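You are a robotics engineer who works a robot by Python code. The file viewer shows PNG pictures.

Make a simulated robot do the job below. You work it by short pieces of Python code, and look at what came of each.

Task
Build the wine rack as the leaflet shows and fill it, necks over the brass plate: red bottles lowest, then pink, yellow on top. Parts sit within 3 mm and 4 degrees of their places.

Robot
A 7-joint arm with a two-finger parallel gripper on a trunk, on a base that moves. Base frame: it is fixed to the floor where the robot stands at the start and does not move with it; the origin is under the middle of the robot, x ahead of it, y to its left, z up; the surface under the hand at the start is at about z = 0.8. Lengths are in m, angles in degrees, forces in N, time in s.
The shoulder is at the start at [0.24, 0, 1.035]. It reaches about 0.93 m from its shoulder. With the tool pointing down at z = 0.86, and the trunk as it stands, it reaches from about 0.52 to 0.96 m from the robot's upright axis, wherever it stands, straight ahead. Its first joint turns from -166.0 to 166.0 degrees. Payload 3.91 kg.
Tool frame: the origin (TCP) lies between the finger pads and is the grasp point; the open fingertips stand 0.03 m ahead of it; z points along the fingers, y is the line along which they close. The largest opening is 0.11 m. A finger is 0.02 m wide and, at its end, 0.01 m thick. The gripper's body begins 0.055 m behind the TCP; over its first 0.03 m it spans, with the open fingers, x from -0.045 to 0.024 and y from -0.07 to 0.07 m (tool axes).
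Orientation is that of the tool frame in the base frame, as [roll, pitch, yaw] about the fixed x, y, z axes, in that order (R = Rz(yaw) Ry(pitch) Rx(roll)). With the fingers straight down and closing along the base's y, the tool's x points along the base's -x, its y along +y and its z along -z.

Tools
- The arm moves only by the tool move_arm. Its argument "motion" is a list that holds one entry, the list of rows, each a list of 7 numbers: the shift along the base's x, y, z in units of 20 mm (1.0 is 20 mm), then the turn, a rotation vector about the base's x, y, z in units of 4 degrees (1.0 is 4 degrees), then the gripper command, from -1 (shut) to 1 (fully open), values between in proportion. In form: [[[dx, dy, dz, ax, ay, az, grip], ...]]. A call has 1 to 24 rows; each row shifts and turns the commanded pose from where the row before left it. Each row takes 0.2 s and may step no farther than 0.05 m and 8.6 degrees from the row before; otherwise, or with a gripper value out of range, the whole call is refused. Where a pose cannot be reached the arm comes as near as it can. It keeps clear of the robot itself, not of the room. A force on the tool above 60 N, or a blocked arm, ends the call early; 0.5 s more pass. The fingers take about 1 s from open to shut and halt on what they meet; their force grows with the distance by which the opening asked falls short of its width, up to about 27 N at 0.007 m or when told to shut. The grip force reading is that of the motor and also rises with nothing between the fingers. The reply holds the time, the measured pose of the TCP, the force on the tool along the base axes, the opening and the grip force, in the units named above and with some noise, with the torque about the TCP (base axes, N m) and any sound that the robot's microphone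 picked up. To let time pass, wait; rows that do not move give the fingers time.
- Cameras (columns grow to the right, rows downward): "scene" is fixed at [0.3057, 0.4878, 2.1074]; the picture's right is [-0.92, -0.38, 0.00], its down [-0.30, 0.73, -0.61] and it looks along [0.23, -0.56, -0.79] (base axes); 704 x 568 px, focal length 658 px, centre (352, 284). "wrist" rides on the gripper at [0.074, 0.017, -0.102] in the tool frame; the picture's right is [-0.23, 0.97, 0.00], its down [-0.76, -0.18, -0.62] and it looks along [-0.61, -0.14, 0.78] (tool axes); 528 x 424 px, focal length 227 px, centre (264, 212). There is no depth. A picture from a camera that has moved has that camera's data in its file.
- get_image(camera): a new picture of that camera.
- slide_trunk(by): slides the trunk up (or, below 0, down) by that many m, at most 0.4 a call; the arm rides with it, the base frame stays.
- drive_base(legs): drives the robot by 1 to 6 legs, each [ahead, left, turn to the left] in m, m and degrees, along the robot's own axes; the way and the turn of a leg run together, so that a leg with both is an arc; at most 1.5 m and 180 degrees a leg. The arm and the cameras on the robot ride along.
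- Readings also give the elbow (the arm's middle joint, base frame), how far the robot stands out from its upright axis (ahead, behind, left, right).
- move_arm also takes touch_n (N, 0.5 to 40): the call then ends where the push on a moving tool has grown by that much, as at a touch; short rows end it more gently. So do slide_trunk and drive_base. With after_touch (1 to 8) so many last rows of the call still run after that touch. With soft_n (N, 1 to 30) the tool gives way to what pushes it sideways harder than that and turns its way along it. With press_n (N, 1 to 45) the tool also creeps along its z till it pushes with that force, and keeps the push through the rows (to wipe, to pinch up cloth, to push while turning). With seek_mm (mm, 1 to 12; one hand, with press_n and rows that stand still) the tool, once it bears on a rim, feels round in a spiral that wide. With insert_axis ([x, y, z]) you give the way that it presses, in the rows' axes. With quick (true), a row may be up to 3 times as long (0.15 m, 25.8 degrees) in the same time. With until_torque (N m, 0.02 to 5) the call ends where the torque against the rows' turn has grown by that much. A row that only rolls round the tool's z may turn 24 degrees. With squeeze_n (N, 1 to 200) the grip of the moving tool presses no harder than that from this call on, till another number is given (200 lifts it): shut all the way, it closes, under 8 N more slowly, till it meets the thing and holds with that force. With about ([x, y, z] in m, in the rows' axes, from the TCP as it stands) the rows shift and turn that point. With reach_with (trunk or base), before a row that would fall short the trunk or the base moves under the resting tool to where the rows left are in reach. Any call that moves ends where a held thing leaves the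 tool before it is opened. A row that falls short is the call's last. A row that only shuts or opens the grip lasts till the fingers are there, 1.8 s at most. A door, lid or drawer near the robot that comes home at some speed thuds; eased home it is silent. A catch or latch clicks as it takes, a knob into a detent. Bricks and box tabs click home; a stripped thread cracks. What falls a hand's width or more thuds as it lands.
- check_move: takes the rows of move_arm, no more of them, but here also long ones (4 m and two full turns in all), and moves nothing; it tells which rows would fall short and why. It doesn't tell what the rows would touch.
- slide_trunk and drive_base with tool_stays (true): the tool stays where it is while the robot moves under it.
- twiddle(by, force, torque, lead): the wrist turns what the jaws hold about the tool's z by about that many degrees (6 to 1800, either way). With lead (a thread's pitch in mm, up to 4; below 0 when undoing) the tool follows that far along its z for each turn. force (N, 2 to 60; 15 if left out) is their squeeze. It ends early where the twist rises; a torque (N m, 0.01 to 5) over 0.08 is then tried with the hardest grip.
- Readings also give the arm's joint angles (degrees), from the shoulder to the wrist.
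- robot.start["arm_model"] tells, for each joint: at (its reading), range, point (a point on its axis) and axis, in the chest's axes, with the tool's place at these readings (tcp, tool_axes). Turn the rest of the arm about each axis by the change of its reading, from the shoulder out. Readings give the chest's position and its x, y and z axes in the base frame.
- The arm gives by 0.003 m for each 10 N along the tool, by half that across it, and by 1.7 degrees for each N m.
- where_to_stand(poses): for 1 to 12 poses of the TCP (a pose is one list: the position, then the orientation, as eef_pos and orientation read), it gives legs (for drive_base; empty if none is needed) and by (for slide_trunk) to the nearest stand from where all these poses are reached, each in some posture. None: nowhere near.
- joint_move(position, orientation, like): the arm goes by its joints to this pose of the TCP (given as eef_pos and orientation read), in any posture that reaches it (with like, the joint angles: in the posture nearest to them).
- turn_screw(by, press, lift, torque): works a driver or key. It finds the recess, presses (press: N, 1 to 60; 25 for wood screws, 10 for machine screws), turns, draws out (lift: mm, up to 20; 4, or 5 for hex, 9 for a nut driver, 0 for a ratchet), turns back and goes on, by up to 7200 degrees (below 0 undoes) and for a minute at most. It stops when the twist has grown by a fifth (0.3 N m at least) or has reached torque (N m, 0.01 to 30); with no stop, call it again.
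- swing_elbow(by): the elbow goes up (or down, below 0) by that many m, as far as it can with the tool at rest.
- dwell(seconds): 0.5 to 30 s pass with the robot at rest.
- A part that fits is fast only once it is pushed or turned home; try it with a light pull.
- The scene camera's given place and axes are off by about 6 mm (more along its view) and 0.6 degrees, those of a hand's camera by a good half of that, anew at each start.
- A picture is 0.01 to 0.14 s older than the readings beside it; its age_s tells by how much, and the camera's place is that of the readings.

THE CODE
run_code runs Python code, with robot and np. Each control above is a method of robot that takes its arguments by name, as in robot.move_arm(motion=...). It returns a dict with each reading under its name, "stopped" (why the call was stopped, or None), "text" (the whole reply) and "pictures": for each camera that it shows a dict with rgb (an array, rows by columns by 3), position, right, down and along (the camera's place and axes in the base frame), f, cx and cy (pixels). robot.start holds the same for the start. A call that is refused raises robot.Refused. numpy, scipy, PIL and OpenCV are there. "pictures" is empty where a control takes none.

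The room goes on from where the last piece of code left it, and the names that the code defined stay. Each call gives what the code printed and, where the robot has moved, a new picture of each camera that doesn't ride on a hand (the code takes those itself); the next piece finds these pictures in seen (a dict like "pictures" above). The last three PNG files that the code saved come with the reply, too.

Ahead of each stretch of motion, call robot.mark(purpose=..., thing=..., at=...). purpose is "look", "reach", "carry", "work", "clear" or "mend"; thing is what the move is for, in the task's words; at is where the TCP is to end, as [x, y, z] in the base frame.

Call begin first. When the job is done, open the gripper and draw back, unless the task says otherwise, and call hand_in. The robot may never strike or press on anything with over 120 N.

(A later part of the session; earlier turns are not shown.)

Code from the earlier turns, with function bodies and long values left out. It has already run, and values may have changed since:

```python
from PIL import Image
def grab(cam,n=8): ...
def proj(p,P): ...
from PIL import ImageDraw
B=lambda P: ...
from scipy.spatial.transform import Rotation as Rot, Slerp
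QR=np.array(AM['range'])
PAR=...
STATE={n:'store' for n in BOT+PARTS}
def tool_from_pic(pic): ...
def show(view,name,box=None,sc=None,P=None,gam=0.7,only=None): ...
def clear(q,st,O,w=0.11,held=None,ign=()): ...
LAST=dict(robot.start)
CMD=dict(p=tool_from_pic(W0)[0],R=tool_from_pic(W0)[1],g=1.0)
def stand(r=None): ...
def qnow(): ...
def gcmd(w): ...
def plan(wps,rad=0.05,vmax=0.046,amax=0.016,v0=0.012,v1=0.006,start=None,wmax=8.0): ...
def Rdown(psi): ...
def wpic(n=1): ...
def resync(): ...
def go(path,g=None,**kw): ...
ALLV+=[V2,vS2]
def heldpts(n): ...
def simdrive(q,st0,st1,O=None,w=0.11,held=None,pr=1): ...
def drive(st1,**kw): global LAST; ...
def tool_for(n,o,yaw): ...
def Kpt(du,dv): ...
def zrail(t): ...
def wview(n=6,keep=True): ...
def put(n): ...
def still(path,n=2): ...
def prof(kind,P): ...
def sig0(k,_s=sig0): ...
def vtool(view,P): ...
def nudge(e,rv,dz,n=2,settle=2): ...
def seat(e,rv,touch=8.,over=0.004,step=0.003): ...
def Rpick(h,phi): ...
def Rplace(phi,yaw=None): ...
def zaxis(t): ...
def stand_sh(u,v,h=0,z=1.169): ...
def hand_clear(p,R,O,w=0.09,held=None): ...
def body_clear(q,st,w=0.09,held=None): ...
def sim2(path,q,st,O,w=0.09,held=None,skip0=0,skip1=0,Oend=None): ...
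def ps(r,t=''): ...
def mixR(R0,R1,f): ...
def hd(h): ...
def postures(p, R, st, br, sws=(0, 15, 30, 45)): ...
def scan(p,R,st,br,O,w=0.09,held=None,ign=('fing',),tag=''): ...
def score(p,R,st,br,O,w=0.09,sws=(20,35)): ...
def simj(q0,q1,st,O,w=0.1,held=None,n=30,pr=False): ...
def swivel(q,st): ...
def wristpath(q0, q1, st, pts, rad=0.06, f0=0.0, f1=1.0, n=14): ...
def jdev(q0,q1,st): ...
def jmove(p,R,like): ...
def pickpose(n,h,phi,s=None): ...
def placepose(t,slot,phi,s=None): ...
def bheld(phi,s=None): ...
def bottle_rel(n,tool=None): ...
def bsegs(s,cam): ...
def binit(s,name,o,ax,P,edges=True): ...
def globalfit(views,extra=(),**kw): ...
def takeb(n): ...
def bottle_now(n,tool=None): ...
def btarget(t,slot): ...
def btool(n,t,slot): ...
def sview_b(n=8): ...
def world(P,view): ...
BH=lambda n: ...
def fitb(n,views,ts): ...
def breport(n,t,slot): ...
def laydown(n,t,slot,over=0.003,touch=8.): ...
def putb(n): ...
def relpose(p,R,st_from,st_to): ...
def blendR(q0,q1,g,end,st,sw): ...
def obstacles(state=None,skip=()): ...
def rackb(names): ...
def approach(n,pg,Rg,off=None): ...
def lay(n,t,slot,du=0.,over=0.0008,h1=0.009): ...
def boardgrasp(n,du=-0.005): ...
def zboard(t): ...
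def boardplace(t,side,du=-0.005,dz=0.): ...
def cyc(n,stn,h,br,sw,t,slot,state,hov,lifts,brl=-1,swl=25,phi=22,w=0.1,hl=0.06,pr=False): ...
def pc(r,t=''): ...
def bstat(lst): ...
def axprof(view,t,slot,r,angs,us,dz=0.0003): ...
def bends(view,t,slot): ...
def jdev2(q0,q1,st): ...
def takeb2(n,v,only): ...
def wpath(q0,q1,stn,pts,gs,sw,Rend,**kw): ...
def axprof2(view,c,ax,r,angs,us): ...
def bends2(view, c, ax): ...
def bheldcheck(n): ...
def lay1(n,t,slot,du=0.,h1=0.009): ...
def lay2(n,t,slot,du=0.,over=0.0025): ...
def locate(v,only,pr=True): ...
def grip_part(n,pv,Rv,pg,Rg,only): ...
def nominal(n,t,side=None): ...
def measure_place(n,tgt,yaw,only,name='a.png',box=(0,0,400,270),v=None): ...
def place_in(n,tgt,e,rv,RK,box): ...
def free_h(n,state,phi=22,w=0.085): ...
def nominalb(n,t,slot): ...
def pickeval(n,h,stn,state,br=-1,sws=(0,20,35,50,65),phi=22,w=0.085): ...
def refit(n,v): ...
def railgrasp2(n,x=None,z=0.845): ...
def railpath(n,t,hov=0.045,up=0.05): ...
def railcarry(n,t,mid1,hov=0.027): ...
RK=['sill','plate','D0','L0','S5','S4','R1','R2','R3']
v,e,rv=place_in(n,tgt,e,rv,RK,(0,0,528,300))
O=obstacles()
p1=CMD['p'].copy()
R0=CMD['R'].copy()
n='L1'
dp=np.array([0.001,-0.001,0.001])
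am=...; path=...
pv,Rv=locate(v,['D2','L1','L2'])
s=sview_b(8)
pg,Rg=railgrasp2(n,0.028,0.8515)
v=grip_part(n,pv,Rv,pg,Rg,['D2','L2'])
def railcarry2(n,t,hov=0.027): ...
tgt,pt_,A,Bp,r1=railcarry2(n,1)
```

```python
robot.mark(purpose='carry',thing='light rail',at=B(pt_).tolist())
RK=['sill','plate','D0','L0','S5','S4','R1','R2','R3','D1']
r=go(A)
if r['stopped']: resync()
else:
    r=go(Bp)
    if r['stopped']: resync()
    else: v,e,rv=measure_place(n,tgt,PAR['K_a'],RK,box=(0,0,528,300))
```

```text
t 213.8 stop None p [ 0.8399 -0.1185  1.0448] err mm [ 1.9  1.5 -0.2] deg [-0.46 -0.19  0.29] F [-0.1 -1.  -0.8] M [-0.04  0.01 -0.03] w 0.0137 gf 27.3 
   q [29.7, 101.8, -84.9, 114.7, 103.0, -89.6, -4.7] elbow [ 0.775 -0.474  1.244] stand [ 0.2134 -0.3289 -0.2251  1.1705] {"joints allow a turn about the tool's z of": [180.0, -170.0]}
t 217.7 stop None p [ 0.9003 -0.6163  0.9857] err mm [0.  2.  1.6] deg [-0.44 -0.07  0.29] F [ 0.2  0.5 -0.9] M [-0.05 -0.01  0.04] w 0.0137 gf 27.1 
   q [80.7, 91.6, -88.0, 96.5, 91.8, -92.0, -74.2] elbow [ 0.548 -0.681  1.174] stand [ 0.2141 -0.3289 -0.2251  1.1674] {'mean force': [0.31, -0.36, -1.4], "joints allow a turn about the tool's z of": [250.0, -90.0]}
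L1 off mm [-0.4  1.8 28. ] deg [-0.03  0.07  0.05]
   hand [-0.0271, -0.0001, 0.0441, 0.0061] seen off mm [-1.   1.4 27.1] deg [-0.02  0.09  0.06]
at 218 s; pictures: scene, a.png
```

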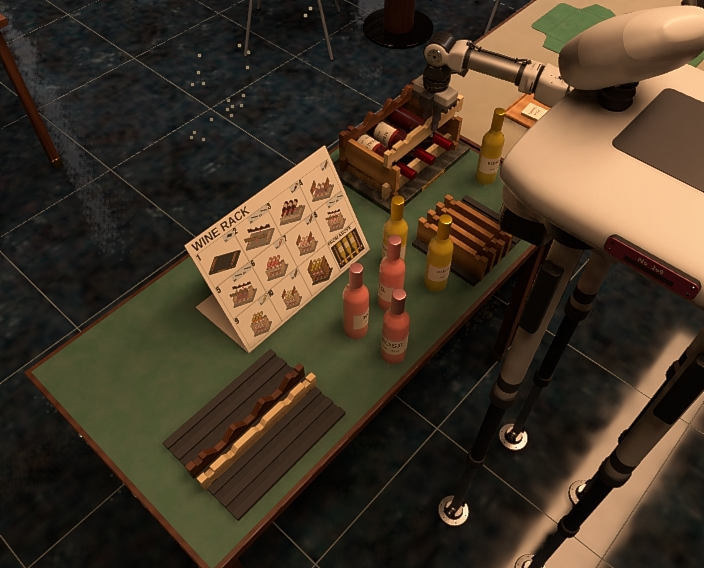

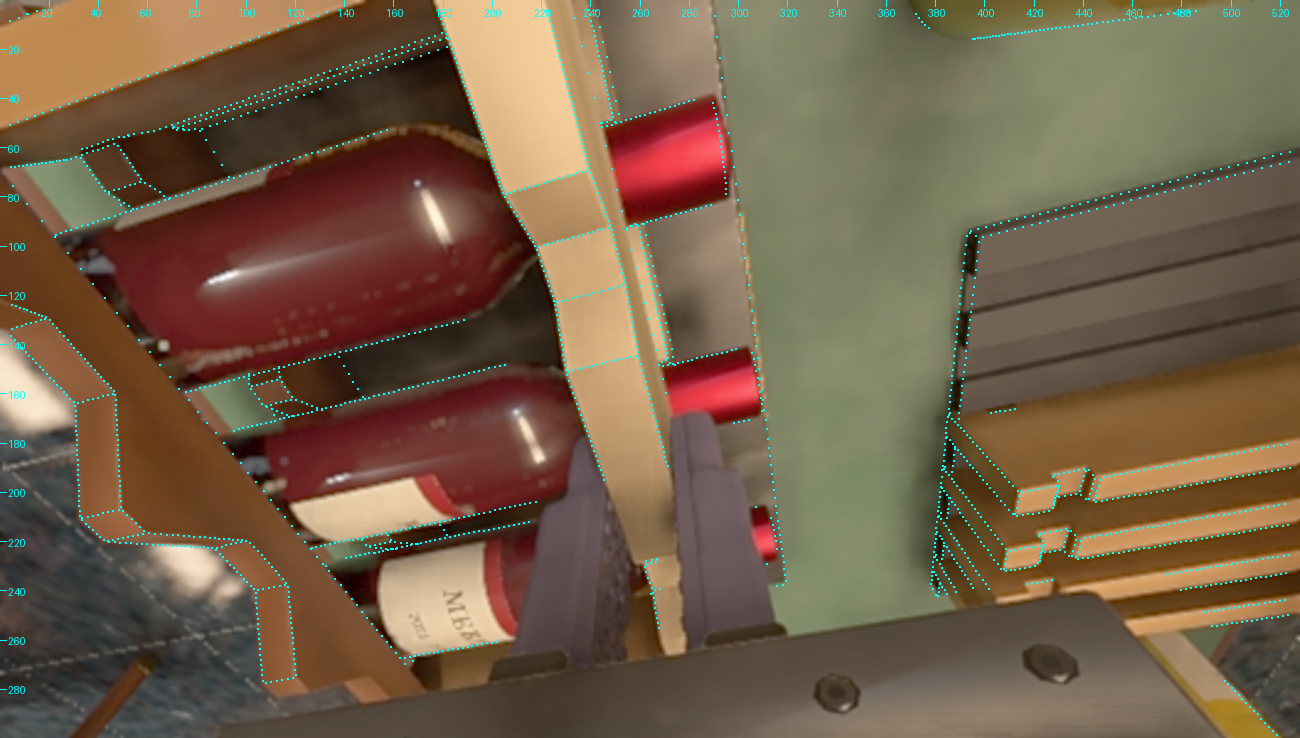

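```python
v,e,rv=place_in(n,tgt,e,rv,RK,(0,0,528,300))
```

```text
t 218.7 stop None p [ 0.9003 -0.6182  0.9784] err mm [-0.9  1.6  2. ] deg [-0.5  -0.    0.34] F [-0.1 -0.3 -1.2] M [-0.06  0.01  0.01] w 0.0137 gf 26.7 
   q [80.5, 90.9, -88.5, 96.1, 91.1, -91.6, -74.5] elbow [ 0.546 -0.683  1.174] stand [ 0.2141 -0.3289 -0.2251  1.1674] {"joints allow a turn about the tool's z of": [250.0, -90.0]}
L1 off mm [-0.3 -0.1 20.7] deg [-0.07  0.05  0.05]
   hand [-0.0271, -0.0001, 0.0441, 0.0052] seen off mm [ 0.4  0.3 19.6] deg [-0.04  0.07  0.05]
t 221.3 stop stopped in row 10: the force on the tool changed by as much as was asked; the commanded pose now lies on the row's line, as far along as the tool got p [ 0.9002 -0.6189  0.9588] err mm [-0.7  1.   5.5] deg [-0.55 -0.04  0.03] F [-0.6  1.   0.6] M [-0.07  0.03  0.01] w 0.0137 gf 27.0 
   q [80.8, 89.1, -89.6, 96.4, 89.2, -90.4, -74.2] elbow [ 0.543 -0.68   1.161] stand [ 0.214  -0.3289 -0.2251  1.1673] {"joints allow a turn about the tool's z of": [250.0, -90.0], 'stopped in row 10': "the force on the tool changed by as much as was asked; the commanded pose now lies on the row's line, as far along as the tool got"}
L1 off mm [-0.2 -0.9  1.2] deg [-0.05 -0.05 -0.3 ]
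   hand [-0.0271, -0.0001, 0.044, -0.0059] seen off mm [0.2 0.1 0.4] deg [-0.03 -0.04 -0.27]
at 221 s; pictures: scene, a.png, b.png
```

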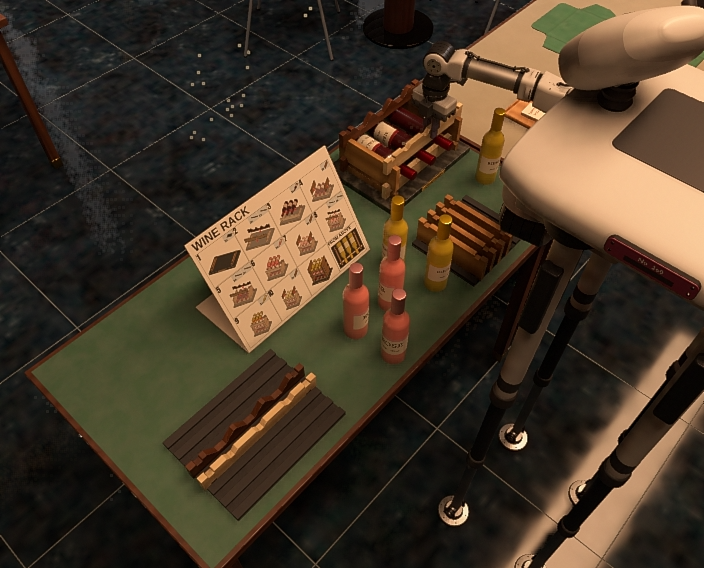

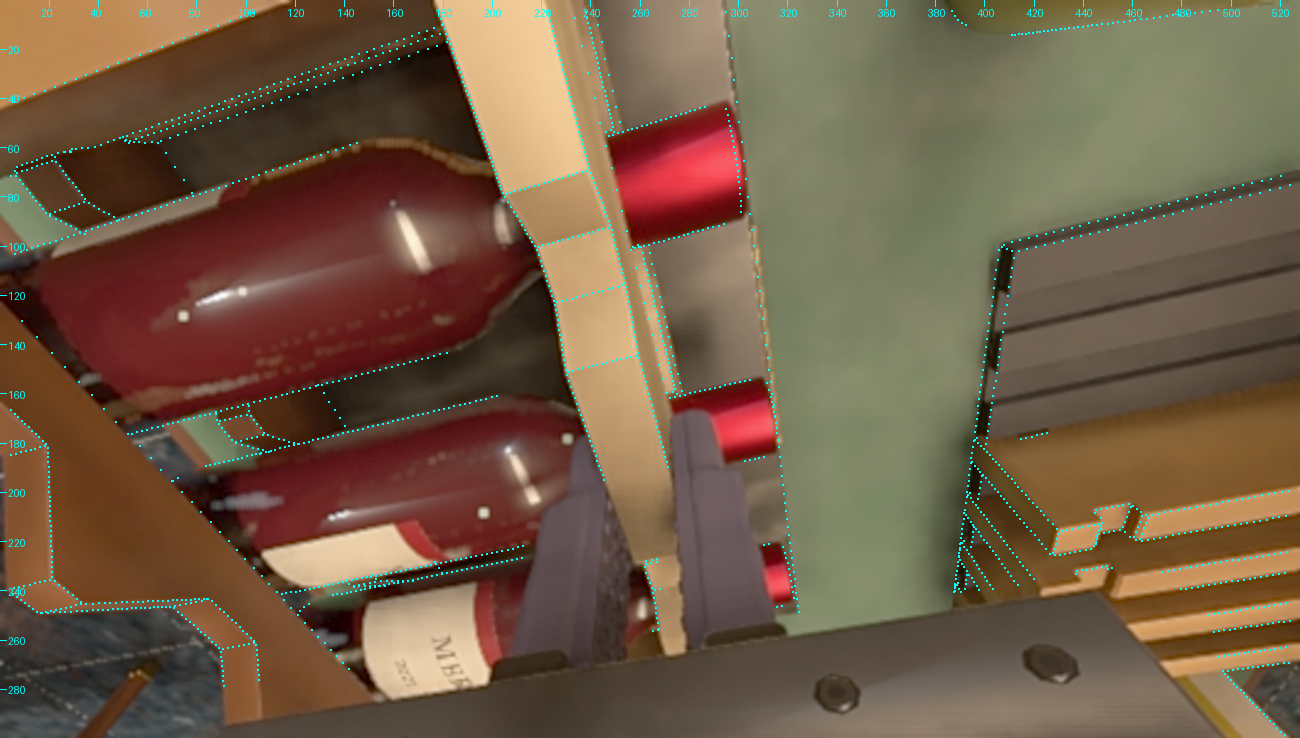

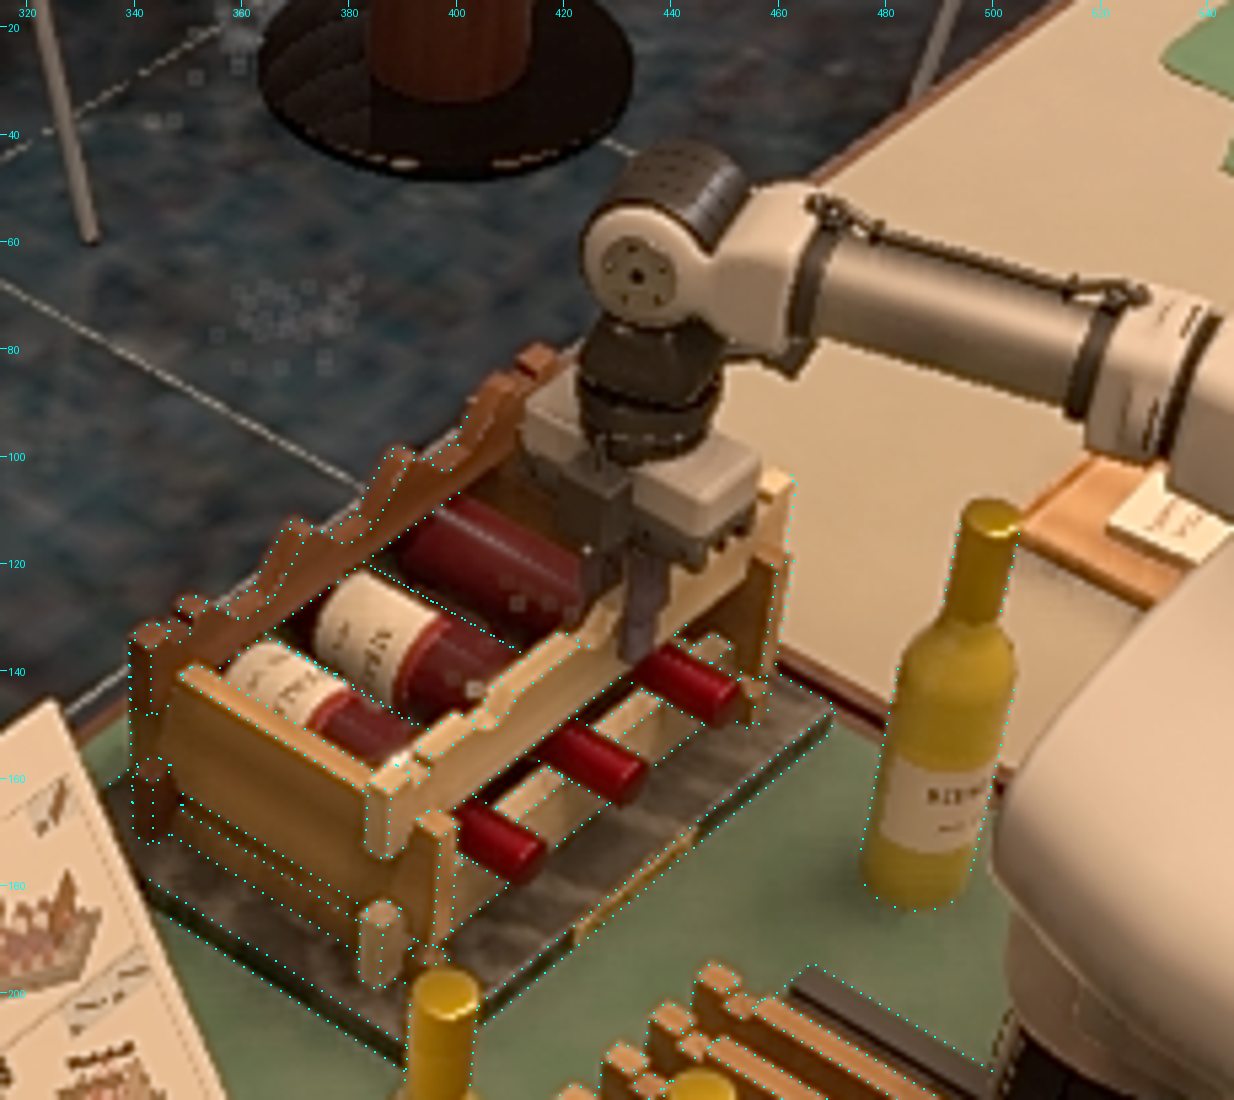

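```python
put('L1'); nominal('L1',1)
sP1=dict(STATE);sP3=dict(sP1,P1='rack');sP2=dict(sP3,P3='rack')
def pickcol(n,h,stn,state,sw,br=-1,phi=22,w=0.085,top=0.26):
    Ox=obstacles(state,skip=[n]);pg,Rg=pickpose(n,h,phi);P_=postures(pg,Rg,stn,br,(sw,))
    if not P_: return None
    q=P_[0][1];lim=np.minimum(q-QR[:,0],QR[:,1]-q).min()
    if lim<0: return None
    c=clear(q,stn,Ox,w,None,('fing','palm','cam','body'))
    r=sim2([(pg+[0,0,z],Rg) for z in np.linspace(0.04,top,6)],q,stn,Ox,w)
    return dict(qg=q,qh=r['q'],lim=min(round(lim),r['lim']),arm=c,all=r['worst'],self=min(r['self'][0],body_clear(q,stn,w)[0]),swh=round(swivel(r['q'],stn)))
for shp in((0.265,-0.49,10),(0.30,-0.55,10),(0.27,-0.58,10),(0.31,-0.62,10)):
    stn=stand_sh(*shp);print('stand',shp)
    for n,h,s_ in(('P1',35,sP1),('P3',0,sP3),('P2',20,sP2)):
      for sw in(25,40):
        r=pickcol(n,h,stn,s_,sw);print(' ',n,h,sw,r and {k:(v.round(0).astype(int).tolist() if k[0]=='q' else v) for k,v in r.items()})
```

```text
stand (0.265, -0.49, 10)
  P1 35 25 {'qg': [2, 95, -129, 126, 5, -89, -54], 'qh': [18, 111, -88, 136, 39, -86, -77], 'lim': 10, 'arm': (0.052, 'fore', 'Y1'), 'all': (0.042, 'fing', 'P2', 0), 'self': 0.119, 'swh': 19}
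  P1 35 40 {'qg': [-7, 105, -137, 126, 11, -87, -40], 'qh': [18, 113, -88, 136, 39, -85, -75], 'lim': 8, 'arm': (0.082, 'fore', 'Y1'), 'all': (0.042, 'fing', 'P2', 0), 'self': 0.117, 'swh': 21}
  P3 0 25 {'qg': [8, 95, -127, 120, 23, -103, -44], 'qh': [22, 114, -91, 129, 47, -105, -66], 'lim': 10, 'arm': (0.028, 'fore', 'Y1'), 'all': (0.023, 'palm', 'Y1', 0), 'self': 0.114, 'swh': 23}
  P3 0 40 {'qg': [-1, 104, -136, 120, 33, -97, -32], 'qh': [22, 115, -92, 129, 47, -105, -65], 'lim': 9, 'arm': (0.049, 'fore', 'Y1'), 'all': (0.023, 'palm', 'Y1', 0), 'self': 0.114, 'swh': 23}
  P2 20 25 {'qg': [3, 94, -125, 111, 14, -85, -55], 'qh': [15, 112, -94, 119, 39, -86, -77], 'lim': 12, 'arm': (0.021, 'fore', 'Y1'), 'all': (0.045, 'fore', 'Y1', 0), 'self': 0.121, 'swh': 21}
  P2 20 40 {'qg': [-5, 103, -135, 111, 21, -82, -43], 'qh': [15, 114, -95, 119, 41, -85, -75], 'lim': 9, 'arm': (0.055, 'fore', 'Y1'), 'all': (0.075, 'fore', 'Y1', 0), 'self': 0.118, 'swh': 23}
stand (0.3, -0.55, 10)
  P1 35 25 {'qg': [-10, 95, -127, 120, 12, -91, -52], 'qh': [4, 112, -90, 128, 40, -91, -75], 'lim': 12, 'arm': (0.046, 'fore', 'Y1'), 'all': (0.042, 'fing', 'P2', 0), 'self': 0.122, 'swh': 20}
  P1 35 40 {'qg': [-18, 104, -136, 120, 20, -88, -40], 'qh': [4, 113, -91, 128, 41, -90, -74], 'lim': 9, 'arm': (0.08, 'fore', 'Y1'), 'all': (0.042, 'fing', 'P2', 0), 'self': 0.118, 'swh': 22}
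  P3 0 25 {'qg': [-3, 94, -126, 114, 30, -106, -42], 'qh': [9, 117, -95, 123, 52, -108, -61], 'lim': 7, 'arm': (0.018, 'fore', 'Y1'), 'all': (0.023, 'palm', 'Y1', 0), 'self': 0.114, 'swh': 26}
  P3 0 40 {'qg': [-11, 104, -135, 114, 41, -99, -31], 'qh': [9, 117, -96, 123, 53, -108, -61], 'lim': 7, 'arm': (0.044, 'fore', 'Y1'), 'all': (0.023, 'palm', 'Y1', 0), 'self': 0.114, 'swh': 27}
  P2 20 25 {'qg': [-7, 93, -124, 104, 19, -88, -54], 'qh': [3, 112, -96, 113, 41, -90, -75], 'lim': 12, 'arm': (0.013, 'fore', 'Y1'), 'all': (0.038, 'fore', 'Y1', 0), 'self': 0.122, 'swh': 22}
  P2 20 40 {'qg': [-15, 102, -134, 104, 28, -83, -44], 'qh': [3, 114, -98, 113, 43, -89, -74], 'lim': 9, 'arm': (0.049, 'fore', 'Y1'), 'all': (0.069, 'fore', 'Y1', 0), 'self': 0.119, 'swh': 24}
stand (0.27, -0.58, 10)
  P1 35 25 {'qg': [-10, 94, -125, 113, 12, -85, -55], 'qh': [3, 112, -93, 121, 39, -86, -77], 'lim': 12, 'arm': (0.061, 'fore', 'Y1'), 'all': (0.042, 'fing', 'P2', 0), 'self': 0.122, 'swh': 21}
  P1 35 40 {'qg': [-18, 104, -135, 113, 19, -82, -43], 'qh': [3, 114, -94, 121, 40, -84, -76], 'lim': 9, 'arm': (0.089, 'fore', 'Y1'), 'all': (0.042, 'fing', 'P2', 0), 'self': 0.118, 'swh': 23}
  P3 0 25 {'qg': [-5, 94, -124, 107, 30, -102, -46], 'qh': [6, 115, -97, 115, 49, -105, -65], 'lim': 9, 'arm': (0.032, 'fore', 'Y1'), 'all': (0.023, 'palm', 'Y1', 0), 'self': 0.118, 'swh': 25}
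  P3 0 40 {'qg': [-12, 103, -134, 107, 40, -95, -36], 'qh': [6, 116, -98, 115, 50, -104, -65], 'lim': 8, 'arm': (0.052, 'fore', 'Y1'), 'all': (0.023, 'palm', 'Y1', 0), 'self': 0.117, 'swh': 26}
  P2 20 25 {'qg': [-9, 92, -123, 96, 20, -82, -58], 'qh': [0, 112, -99, 104, 41, -85, -78], 'lim': 12, 'arm': (0.024, 'fore', 'Y1'), 'all': (0.045, 'fore', 'Y1', 0), 'self': 0.122, 'swh': 23}
  P2 20 40 {'qg': [-16, 101, -134, 96, 28, -78, -47], 'qh': [-1, 115, -101, 104, 43, -83, -75], 'lim': 9, 'arm': (0.053, 'fore', 'Y1'), 'all': (0.072, 'fore', 'Y1', 0), 'self': 0.118, 'swh': 26}
stand (0.31, -0.62, 10)
  P1 35 25 {'qg': [-18, 94, -124, 108, 17, -88, -54], 'qh': [-7, 112, -95, 116, 41, -89, -76], 'lim': 12, 'arm': (0.053, 'fore', 'Y1'), 'all': (0.042, 'fing', 'P2', 0), 'self': 0.119, 'swh': 21}
  P1 35 40 {'qg': [-26, 103, -134, 108, 25, -83, -43], 'qh': [-7, 114, -96, 116, 42, -88, -74], 'lim': 9, 'arm': (0.083, 'fore', 'Y1'), 'all': (0.042, 'fing', 'P2', 0), 'self': 0.114, 'swh': 24}
  P3 0 25 {'qg': [-13, 93, -124, 103, 35, -104, -44], 'qh': [-3, 117, -100, 111, 54, -107, -61], 'lim': 7, 'arm': (0.023, 'fore', 'Y1'), 'all': (0.023, 'palm', 'Y1', 0), 'self': 0.114, 'swh': 28}
  P3 0 40 {'qg': [-20, 102, -134, 103, 46, -97, -35], 'qh': [-3, 118, -101, 111, 54, -107, -61], 'lim': 6, 'arm': (0.045, 'fore', 'Y1'), 'all': (0.023, 'palm', 'Y1', 0), 'self': 0.113, 'swh': 29}
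  P2 20 25 {'qg': [-17, 92, -122, 92, 24, -85, -57], 'qh': [-8, 112, -100, 100, 43, -89, -76], 'lim': 12, 'arm': (0.016, 'fore', 'Y1'), 'all': (0.037, 'fore', 'Y1', 0), 'self': 0.12, 'swh': 23}
  P2 20 40 {'qg': [-24, 100, -134, 92, 33, -80, -47], 'qh': [-9, 115, -103, 100, 45, -86, -74], 'lim': 9, 'arm': (0.046, 'fore', 'Y1'), 'all': (0.065, 'fore', 'Y1', 0), 'self': 0.115, 'swh': 28}
at 221 s; pictures: none, as the robot has not moved
```

```python
def floorplot(pic,name,cs,sc=2):
    im=Image.fromarray((255*(pic['rgb']/255.)**0.6).astype(np.uint8)).resize((pic['rgb'].shape[1]*sc,pic['rgb'].shape[0]*sc));d=ImageDraw.Draw(im)
    for (u,v_),col in cs:
        t=np.linspace(0,2*np.pi,120);X=np.array([B([u+0.36*np.cos(a),v_+0.36*np.sin(a),0.]) for a in t]);ok=(X-pic['position'])@pic['along']>0.1
        for x,y in proj(pic,X[ok]): d.ellipse([x*sc-2,y*sc-2,x*sc+2,y*sc+2],fill=col)
    im.save(name)
cs=[((0.082,-0.70),(255,255,0)),((0.214,-0.329),(0,255,255))]
floorplot(robot.start['pictures']['scene'],'a.png',cs);floorplot(robot.start['pictures']['wrist'],'b.png',cs)
```

```text
at 221 s; pictures: a.png, b.png
```

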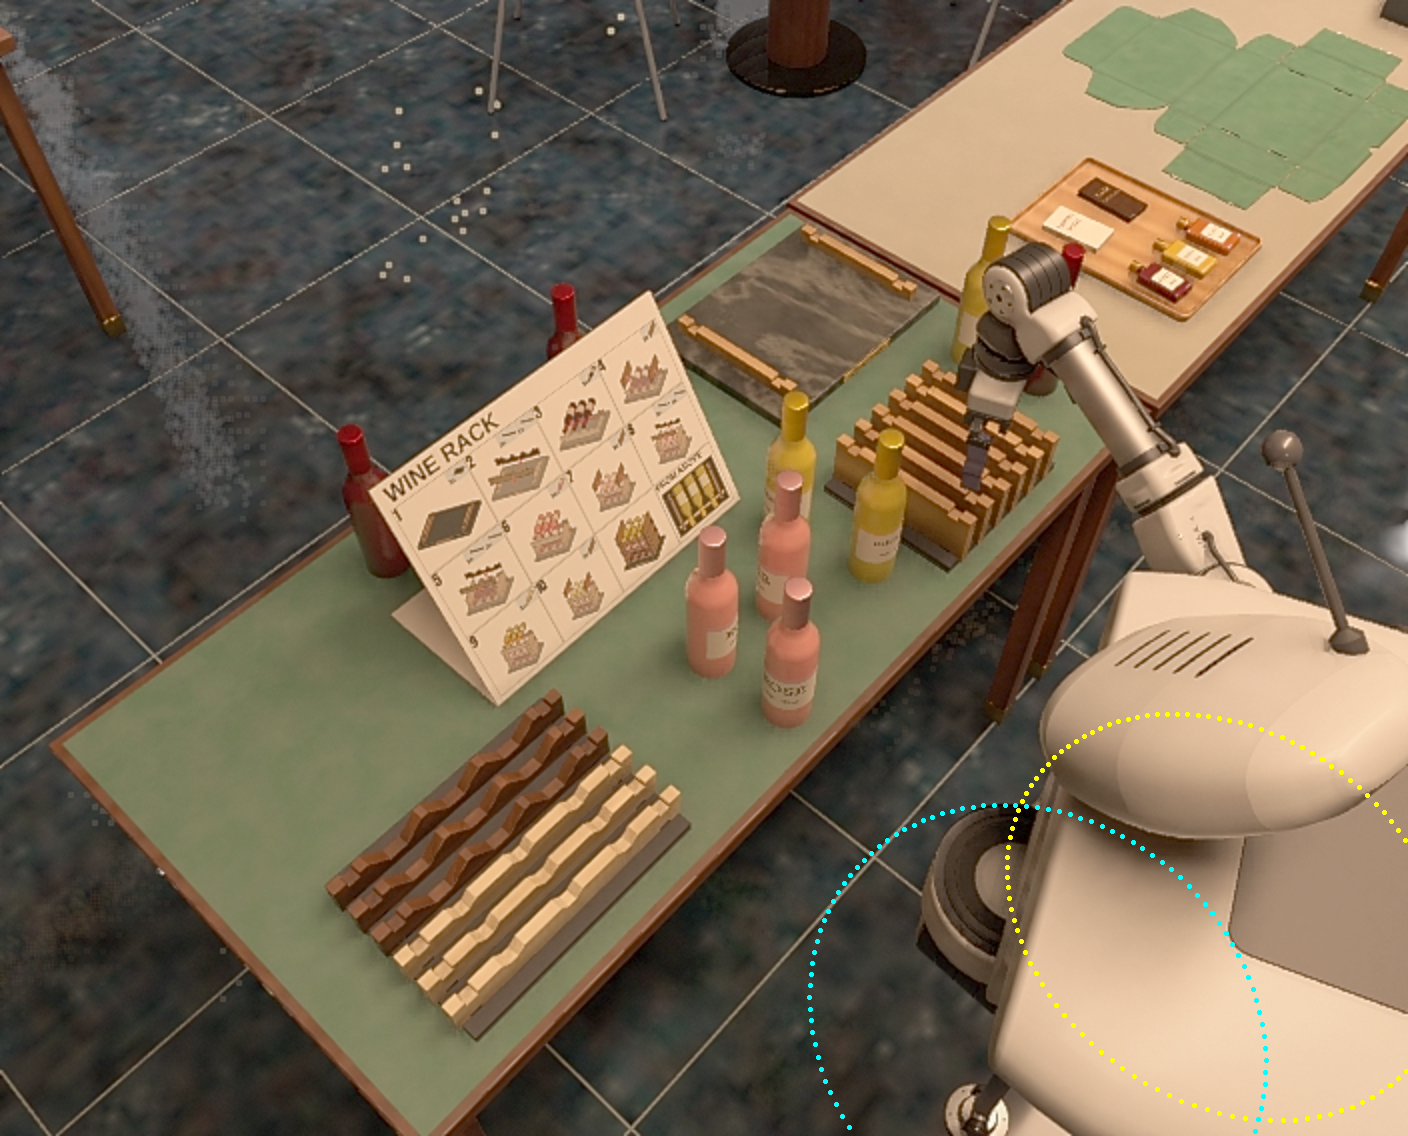

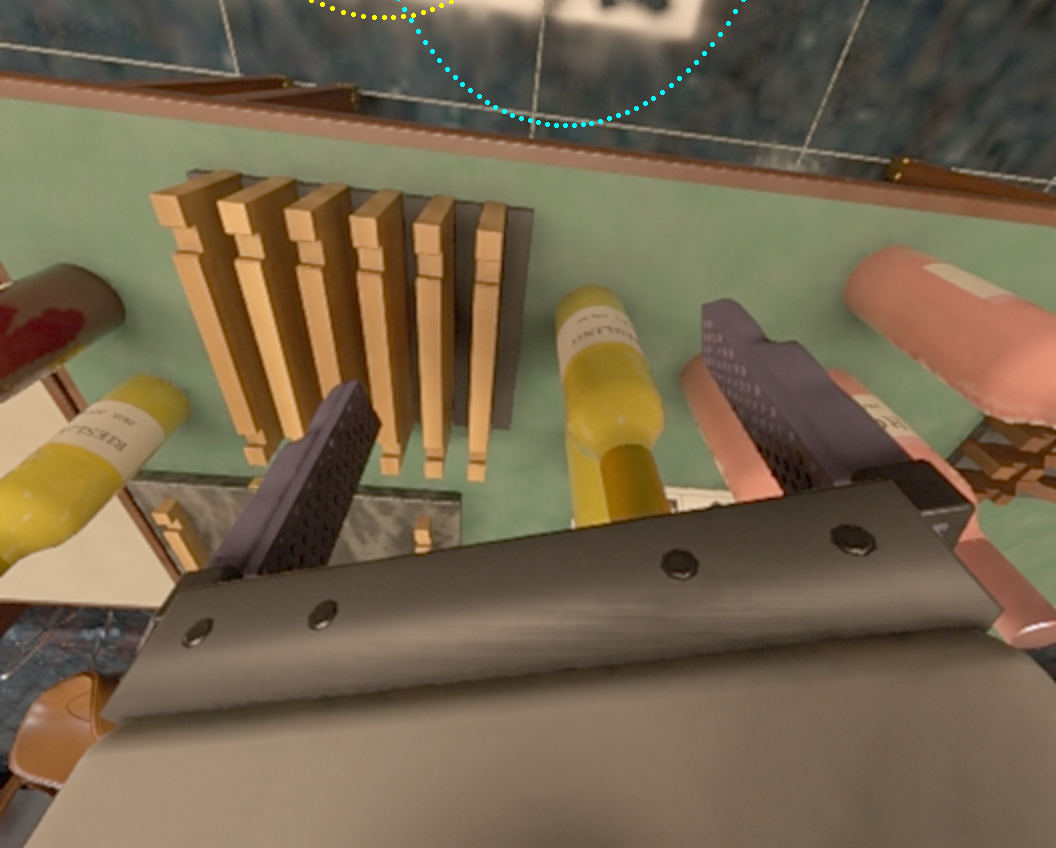

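```python
pic=grab('scene',8);floorplot(pic,'a.png',cs)
print([(u['id'],np.round(u['p'],2).tolist()) for u in ALLV if (u['R'][:,2]@[1,0,0]<0.1 and u['p'][2]>1.0)])
```

```text
Traceback (most recent call last):
  File "code148", line 3, in <module>
    print([(u['id'],np.round(u['p'],2).tolist()) for u in ALLV if (u['R'][:,2]@[1,0,0]<0.1 and u['p'][2]>1.0)])
                                                                   ~^^^^^
KeyError: 'R'
at 221 s; pictures: a.png
```

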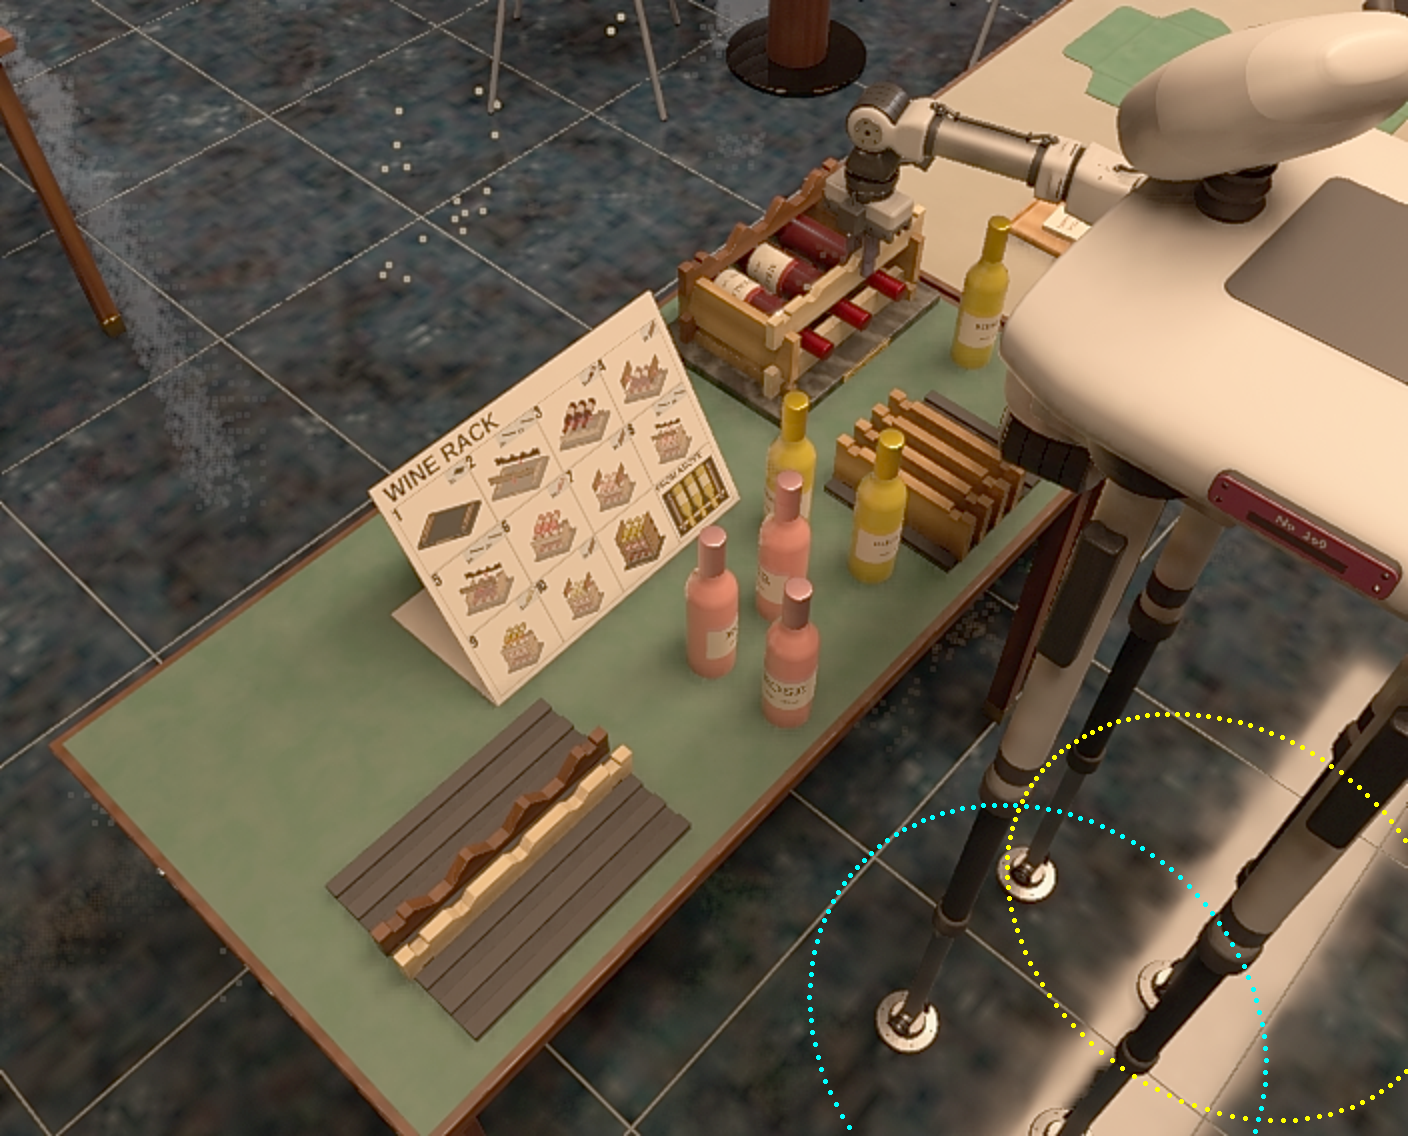

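```python
stC=stand_sh(0.29,-0.58,30);print(stC)
O=obstacles();p1=CMD['p'].copy();R0=CMD['R'].copy()
def dirv(h): return np.array([np.cos(np.radians(h)),np.sin(np.radians(h)),0])
def descent(n,h,phh,back,top,phi=22,**kw):
    pg,Rg=pickpose(n,h,phi);d=dirv(h);ph=pg-d*back+[0,0,top];Rh=Rpick(h,phh)
    return ph,Rh,plan([(pg-d*(0.035+0.3*(back-0.035))+[0,0,0.10],Rpick(h,phi+(phh-phi)*0.25)),(pg-d*0.033+[0,0,0.04],Rg),(pg,Rg)],start=(ph,Rh),v1=0.004,rad=0.04,**kw)
def deval(n,h,phh,back,top,sw,stn,state,br=-1,w=0.085):
    O=obstacles(state);Ox={k:f for k,f in O.items() if k!=n};ph,Rh,dn=descent(n,h,phh,back,top);P_=postures(ph,Rh,stn,br,(sw,))
    if not P_: return None
    qh=P_[0][1];r=sim2(dn,qh,stn,Ox,w);arm=min(clear(q,stn,O,w,None,('fing','palm','cam','body')) for q in r['Q']);own=min(hand_clear(a,b,{n:O[n]},w) for a,b in dn[:-3])
    return dict(qh=qh,qg=r['q'],swg=round(swivel(r['q'],stn)),lim=min(r['lim'],round(np.minimum(qh-QR[:,0],QR[:,1]-qh).min())),arm=arm,all=r['worst'],own=own,self=r['self'][0])
def pd(r,t=''): print(t,r and {k:(v.round(0).astype(int).tolist() if k[0]=='q' else v) for k,v in r.items()})
for n,h,s_ in(('P1',25,sP1),('P3',0,sP3),('P2',5,sP2)):
    for phh,back in((22,0.035),(45,0.05)):
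        pd(deval(n,h,phh,back,0.21,24,stC,s_),f'{n} {h} {phh}')
```

```text
(np.float64(0.0821539030917347), np.float64(-0.7), 30, 1.169)
P1 25 22 {'qh': [11, 112, -101, 123, 42, -102, -62], 'qg': [3, 95, -126, 110, 23, -95, -49], 'swg': 26, 'lim': 12, 'arm': (0.06, 'flange', 'P1'), 'all': (0.05, 'fing', 'P2', 8), 'own': (0.014, 'fing', 'P1'), 'self': 0.125}
P1 25 45 {'qh': [15, 116, -93, 118, 69, -89, -70], 'qg': [2, 96, -127, 110, 24, -94, -47], 'swg': 28, 'lim': 8, 'arm': (0.06, 'flange', 'P1'), 'all': (0.05, 'fing', 'P2', 8), 'own': (0.014, 'fing', 'P1'), 'self': 0.12}
P3 0 22 {'qh': [20, 111, -101, 120, 49, -112, -56], 'qg': [8, 101, -132, 108, 40, -98, -36], 'swg': 37, 'lim': 3, 'arm': (0.042, 'fore', 'Y1'), 'all': (0.023, 'palm', 'Y1', 7), 'own': (0.014, 'fing', 'P3'), 'self': 0.119}
P3 0 45 {'qh': [25, 116, -94, 116, 72, -98, -60], 'qg': [8, 101, -132, 108, 39, -99, -37], 'swg': 36, 'lim': 8, 'arm': (0.04, 'fore', 'Y1'), 'all': (0.023, 'palm', 'Y1', 7), 'own': (0.014, 'fing', 'P3'), 'self': 0.116}
P2 5 22 {'qh': [8, 109, -105, 101, 45, -104, -64], 'qg': [1, 93, -124, 89, 33, -94, -51], 'swg': 27, 'lim': 11, 'arm': (0.041, 'fore', 'Y1'), 'all': (0.041, 'fore', 'Y1', 8), 'own': (0.014, 'fing', 'P2'), 'self': 0.128}
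P2 5 45 {'qh': [11, 113, -100, 97, 70, -93, -70], 'qg': [0, 95, -127, 89, 36, -92, -49], 'swg': 31, 'lim': 11, 'arm': (0.051, 'fore', 'Y1'), 'all': (0.051, 'fore', 'Y1', 8), 'own': (0.014, 'fing', 'P2'), 'self': 0.123}
at 221 s; pictures: none, as the robot has not moved
```

```python
ph,Rh,dn=descent('P1',25,45,0.05,0.225);qh=postures(ph,Rh,stC,-1,(23,))[0][1];print(qh.round(0))
for end,psi in(((0.90,-0.60,1.10),-90),((0.90,-0.55,1.13),-80),((0.88,-0.48,1.14),-65)):
    lift=plan([(p1+[0,0,0.08],R0),(np.array(end),Rdown(psi))],rad=0.04,v0=0.01,v1=0.015)
    r1=sim2(lift,qnow(),stand(),O,0.085,skip0=3);ps(r1,'lift');simdrive(r1['q'],stand(),stC,O,0.085)
    ps(simj(r1['q'],qh,stC,O,0.085,pr=True),'  j');print('  dev',jdev(r1['q'],qh,stC))
```

```text
[ 16. 116. -91. 117.  70. -91. -71.]
lift {'q': [79.0, 100.0, -79.0, 95.0, 101.0, -100.0, -73.0], 'worst': (0.068, 'palm', 'L1', 0), 'self': (0.068, 'upper', 'self', 5), 'err': np.float64(0.0), 'dq': 3, 'n': 6, 'lim': 15}
drive [-0.225 -0.329 30.225] worst (0.079, 'fing', 'Y3', np.float64(1.0)) max u 0.214 tcp [ 0.8114 -0.5889  1.1017]
[[ 0.811 -0.589  1.102]
 [ 0.811 -0.529  1.101]
 [ 0.803 -0.47   1.101]
 [ 0.788 -0.412  1.102]
 [ 0.767 -0.356  1.103]
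 [ 0.739 -0.302  1.105]
 [ 0.705 -0.252  1.107]
 [ 0.664 -0.205  1.109]
 [ 0.618 -0.164  1.112]
 [ 0.566 -0.129  1.114]]
  j {'q': [16.0, 116.0, -91.0, 117.0, 70.0, -91.0, -71.0], 'worst': (0.042, 'fing', 'Y2', np.float64(0.48)), 'self': (0.068, 'upper', 'self', np.float64(0.0)), 'len': np.float64(0.59), 'straight': np.float64(0.557), 'zmin': np.float64(1.101)}
  dev 0.083
lift {'q': [77.0, 103.0, -77.0, 98.0, 105.0, -101.0, -76.0], 'worst': (0.066, 'palm', 'L1', 0), 'self': (0.066, 'upper', 'self', 7), 'err': np.float64(0.0), 'dq': 3, 'n': 8, 'lim': 14}
drive [-0.225 -0.329 30.225] worst (0.124, 'fing', 'Y3', np.float64(1.0)) max u 0.214 tcp [ 0.7862 -0.5457  1.1317]
[[ 0.786 -0.546  1.132]
 [ 0.784 -0.493  1.127]
 [ 0.776 -0.441  1.122]
 [ 0.762 -0.39   1.119]
 [ 0.743 -0.339  1.117]
 [ 0.718 -0.291  1.115]
 [ 0.687 -0.245  1.114]
 [ 0.651 -0.202  1.114]
 [ 0.609 -0.163  1.115]
 [ 0.563 -0.129  1.115]]
  j {'q': [16.0, 116.0, -91.0, 117.0, 70.0, -91.0, -71.0], 'worst': (0.052, 'fing', 'P3', np.float64(0.62)), 'self': (0.066, 'upper', 'self', np.float64(0.0)), 'len': np.float64(0.533), 'straight': np.float64(0.507), 'zmin': np.float64(1.114)}
  dev 0.071
lift {'q': [75.0, 104.0, -74.0, 107.0, 109.0, -101.0, -80.0], 'worst': (0.066, 'palm', 'L1', 0), 'self': (0.066, 'upper', 'self', 8), 'err': np.float64(0.0), 'dq': 3, 'n': 9, 'lim': 14}
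drive [-0.225 -0.329 30.225] worst (0.15, 'upper', 'Y1', np.float64(0.0)) max u 0.214 tcp [ 0.7337 -0.4953  1.1417]
[[ 0.734 -0.495  1.142]
 [ 0.732 -0.452  1.134]
 [ 0.726 -0.409  1.128]
 [ 0.716 -0.366  1.123]
 [ 0.702 -0.323  1.119]
 [ 0.683 -0.28   1.116]
 [ 0.659 -0.239  1.114]
 [ 0.63  -0.2    1.114]
 [ 0.596 -0.163  1.114]
 [ 0.558 -0.129  1.115]]
  j {'q': [16.0, 116.0, -91.0, 117.0, 70.0, -91.0, -71.0], 'worst': (0.051, 'fing', 'P3', np.float64(0.59)), 'self': (0.066, 'upper', 'self', np.float64(0.0)), 'len': np.float64(0.458), 'straight': np.float64(0.438), 'zmin': np.float64(1.114)}
  dev 0.057
at 221 s; pictures: none, as the robot has not moved
```

```python
n='P1';h=25;pg,Rg=pickpose(n,h,22)
lift=plan([(p1+[0,0,0.08],R0),(np.array((0.90,-0.55,1.13)),Rdown(-80))],rad=0.04,v0=0.01,v1=0.015)
robot.mark(purpose='clear',thing='light rail',at=B(p1+[0,0,0.06]).tolist())
r=go([(p1,R0)],gcmd(0.028))
robot.mark(purpose='reach',thing='pink bottle',at=B(pg).tolist())
r=go(lift,gcmd(0.09));v=wview(6);show(v,'a.png',gam=0.7)
r=drive(stC)
qh=postures(ph,Rh,stand(),-1,(23,))[0][1];rj=simj(qnow(),qh,stand(),O,0.09);ps(rj,'j');assert r['stopped'] is None and rj['worst'][0]>0.04
r=jmove(ph,Rh,qh)
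v=wview(8);show(v,'b.png',gam=0.7)
```

```text
t 222.9 stop None p [ 0.9006 -0.6177  0.9599] err mm [-0.3  2.2  2. ] deg [-0.45 -0.01  0.21] F [0.6 0.5 0. ] M [-0.01 -0.05  0.01] w 0.0278 gf 0.1 
   q [80.8, 89.2, -89.4, 96.3, 89.3, -90.6, -74.2] elbow [ 0.543 -0.68   1.168] stand [ 0.214  -0.3289 -0.2251  1.1674] {'mean force': [0.01, 0.24, 0.45], "joints allow a turn about the tool's z of": [250.0, -90.0]}
t 224.9 stop None p [ 0.8992 -0.5487  1.134 ] err mm [-0.8  1.3  4. ] deg [-0.42  0.02 -0.01] F [ 0.2 -0.2  0.1] M [0.01 0.03 0.01] w 0.0897 gf 0.2 
   q [76.9, 104.5, -77.1, 98.0, 106.1, -100.5, -76.0] elbow [ 0.563 -0.661  1.263] stand [ 0.214  -0.3289 -0.2251  1.1679] {"joints allow a turn about the tool's z of": [100.0, -90.0]}
t 228.5 stop None p [ 0.7922 -0.5495  1.1334] err mm [0. 0. 0.] deg [0. 0. 0.] F [ 0.6 -0.2 -0.2] M [-0.03  0.02 -0.02] w 0.0897 gf 0.1 
   q [76.8, 104.4, -77.2, 97.9, 106.0, -100.5, -76.0] elbow [ 0.555 -0.817  1.266] stand [ 0.0873 -0.7057 30.0098  1.1674] {}
j {'q': [14.0, 116.0, -91.0, 117.0, 70.0, -91.0, -71.0], 'worst': (0.052, 'fing', 'P3', np.float64(0.66)), 'self': (0.064, 'upper', 'self', np.float64(0.0)), 'len': np.float64(0.54), 'straight': np.float64(0.514), 'zmin': np.float64(1.114)}
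t 231.3 stop None p [ 0.5287 -0.1084  1.1151] err mm [-0.7  0.3 -0.9] deg [-0.02 -0.12 -0.1 ] F [-0.4  0.2 -0.3] M [0.02 0.02 0.  ] w 0.0897 gf 0.0 
   q [14.3, 113.0, -89.7, 116.6, 67.8, -94.0, -72.0] elbow [ 0.604 -0.461  1.31 ] stand [ 0.0882 -0.7055 30.0155  1.1693] {}
at 231 s; pictures: scene, a.png, b.png
```

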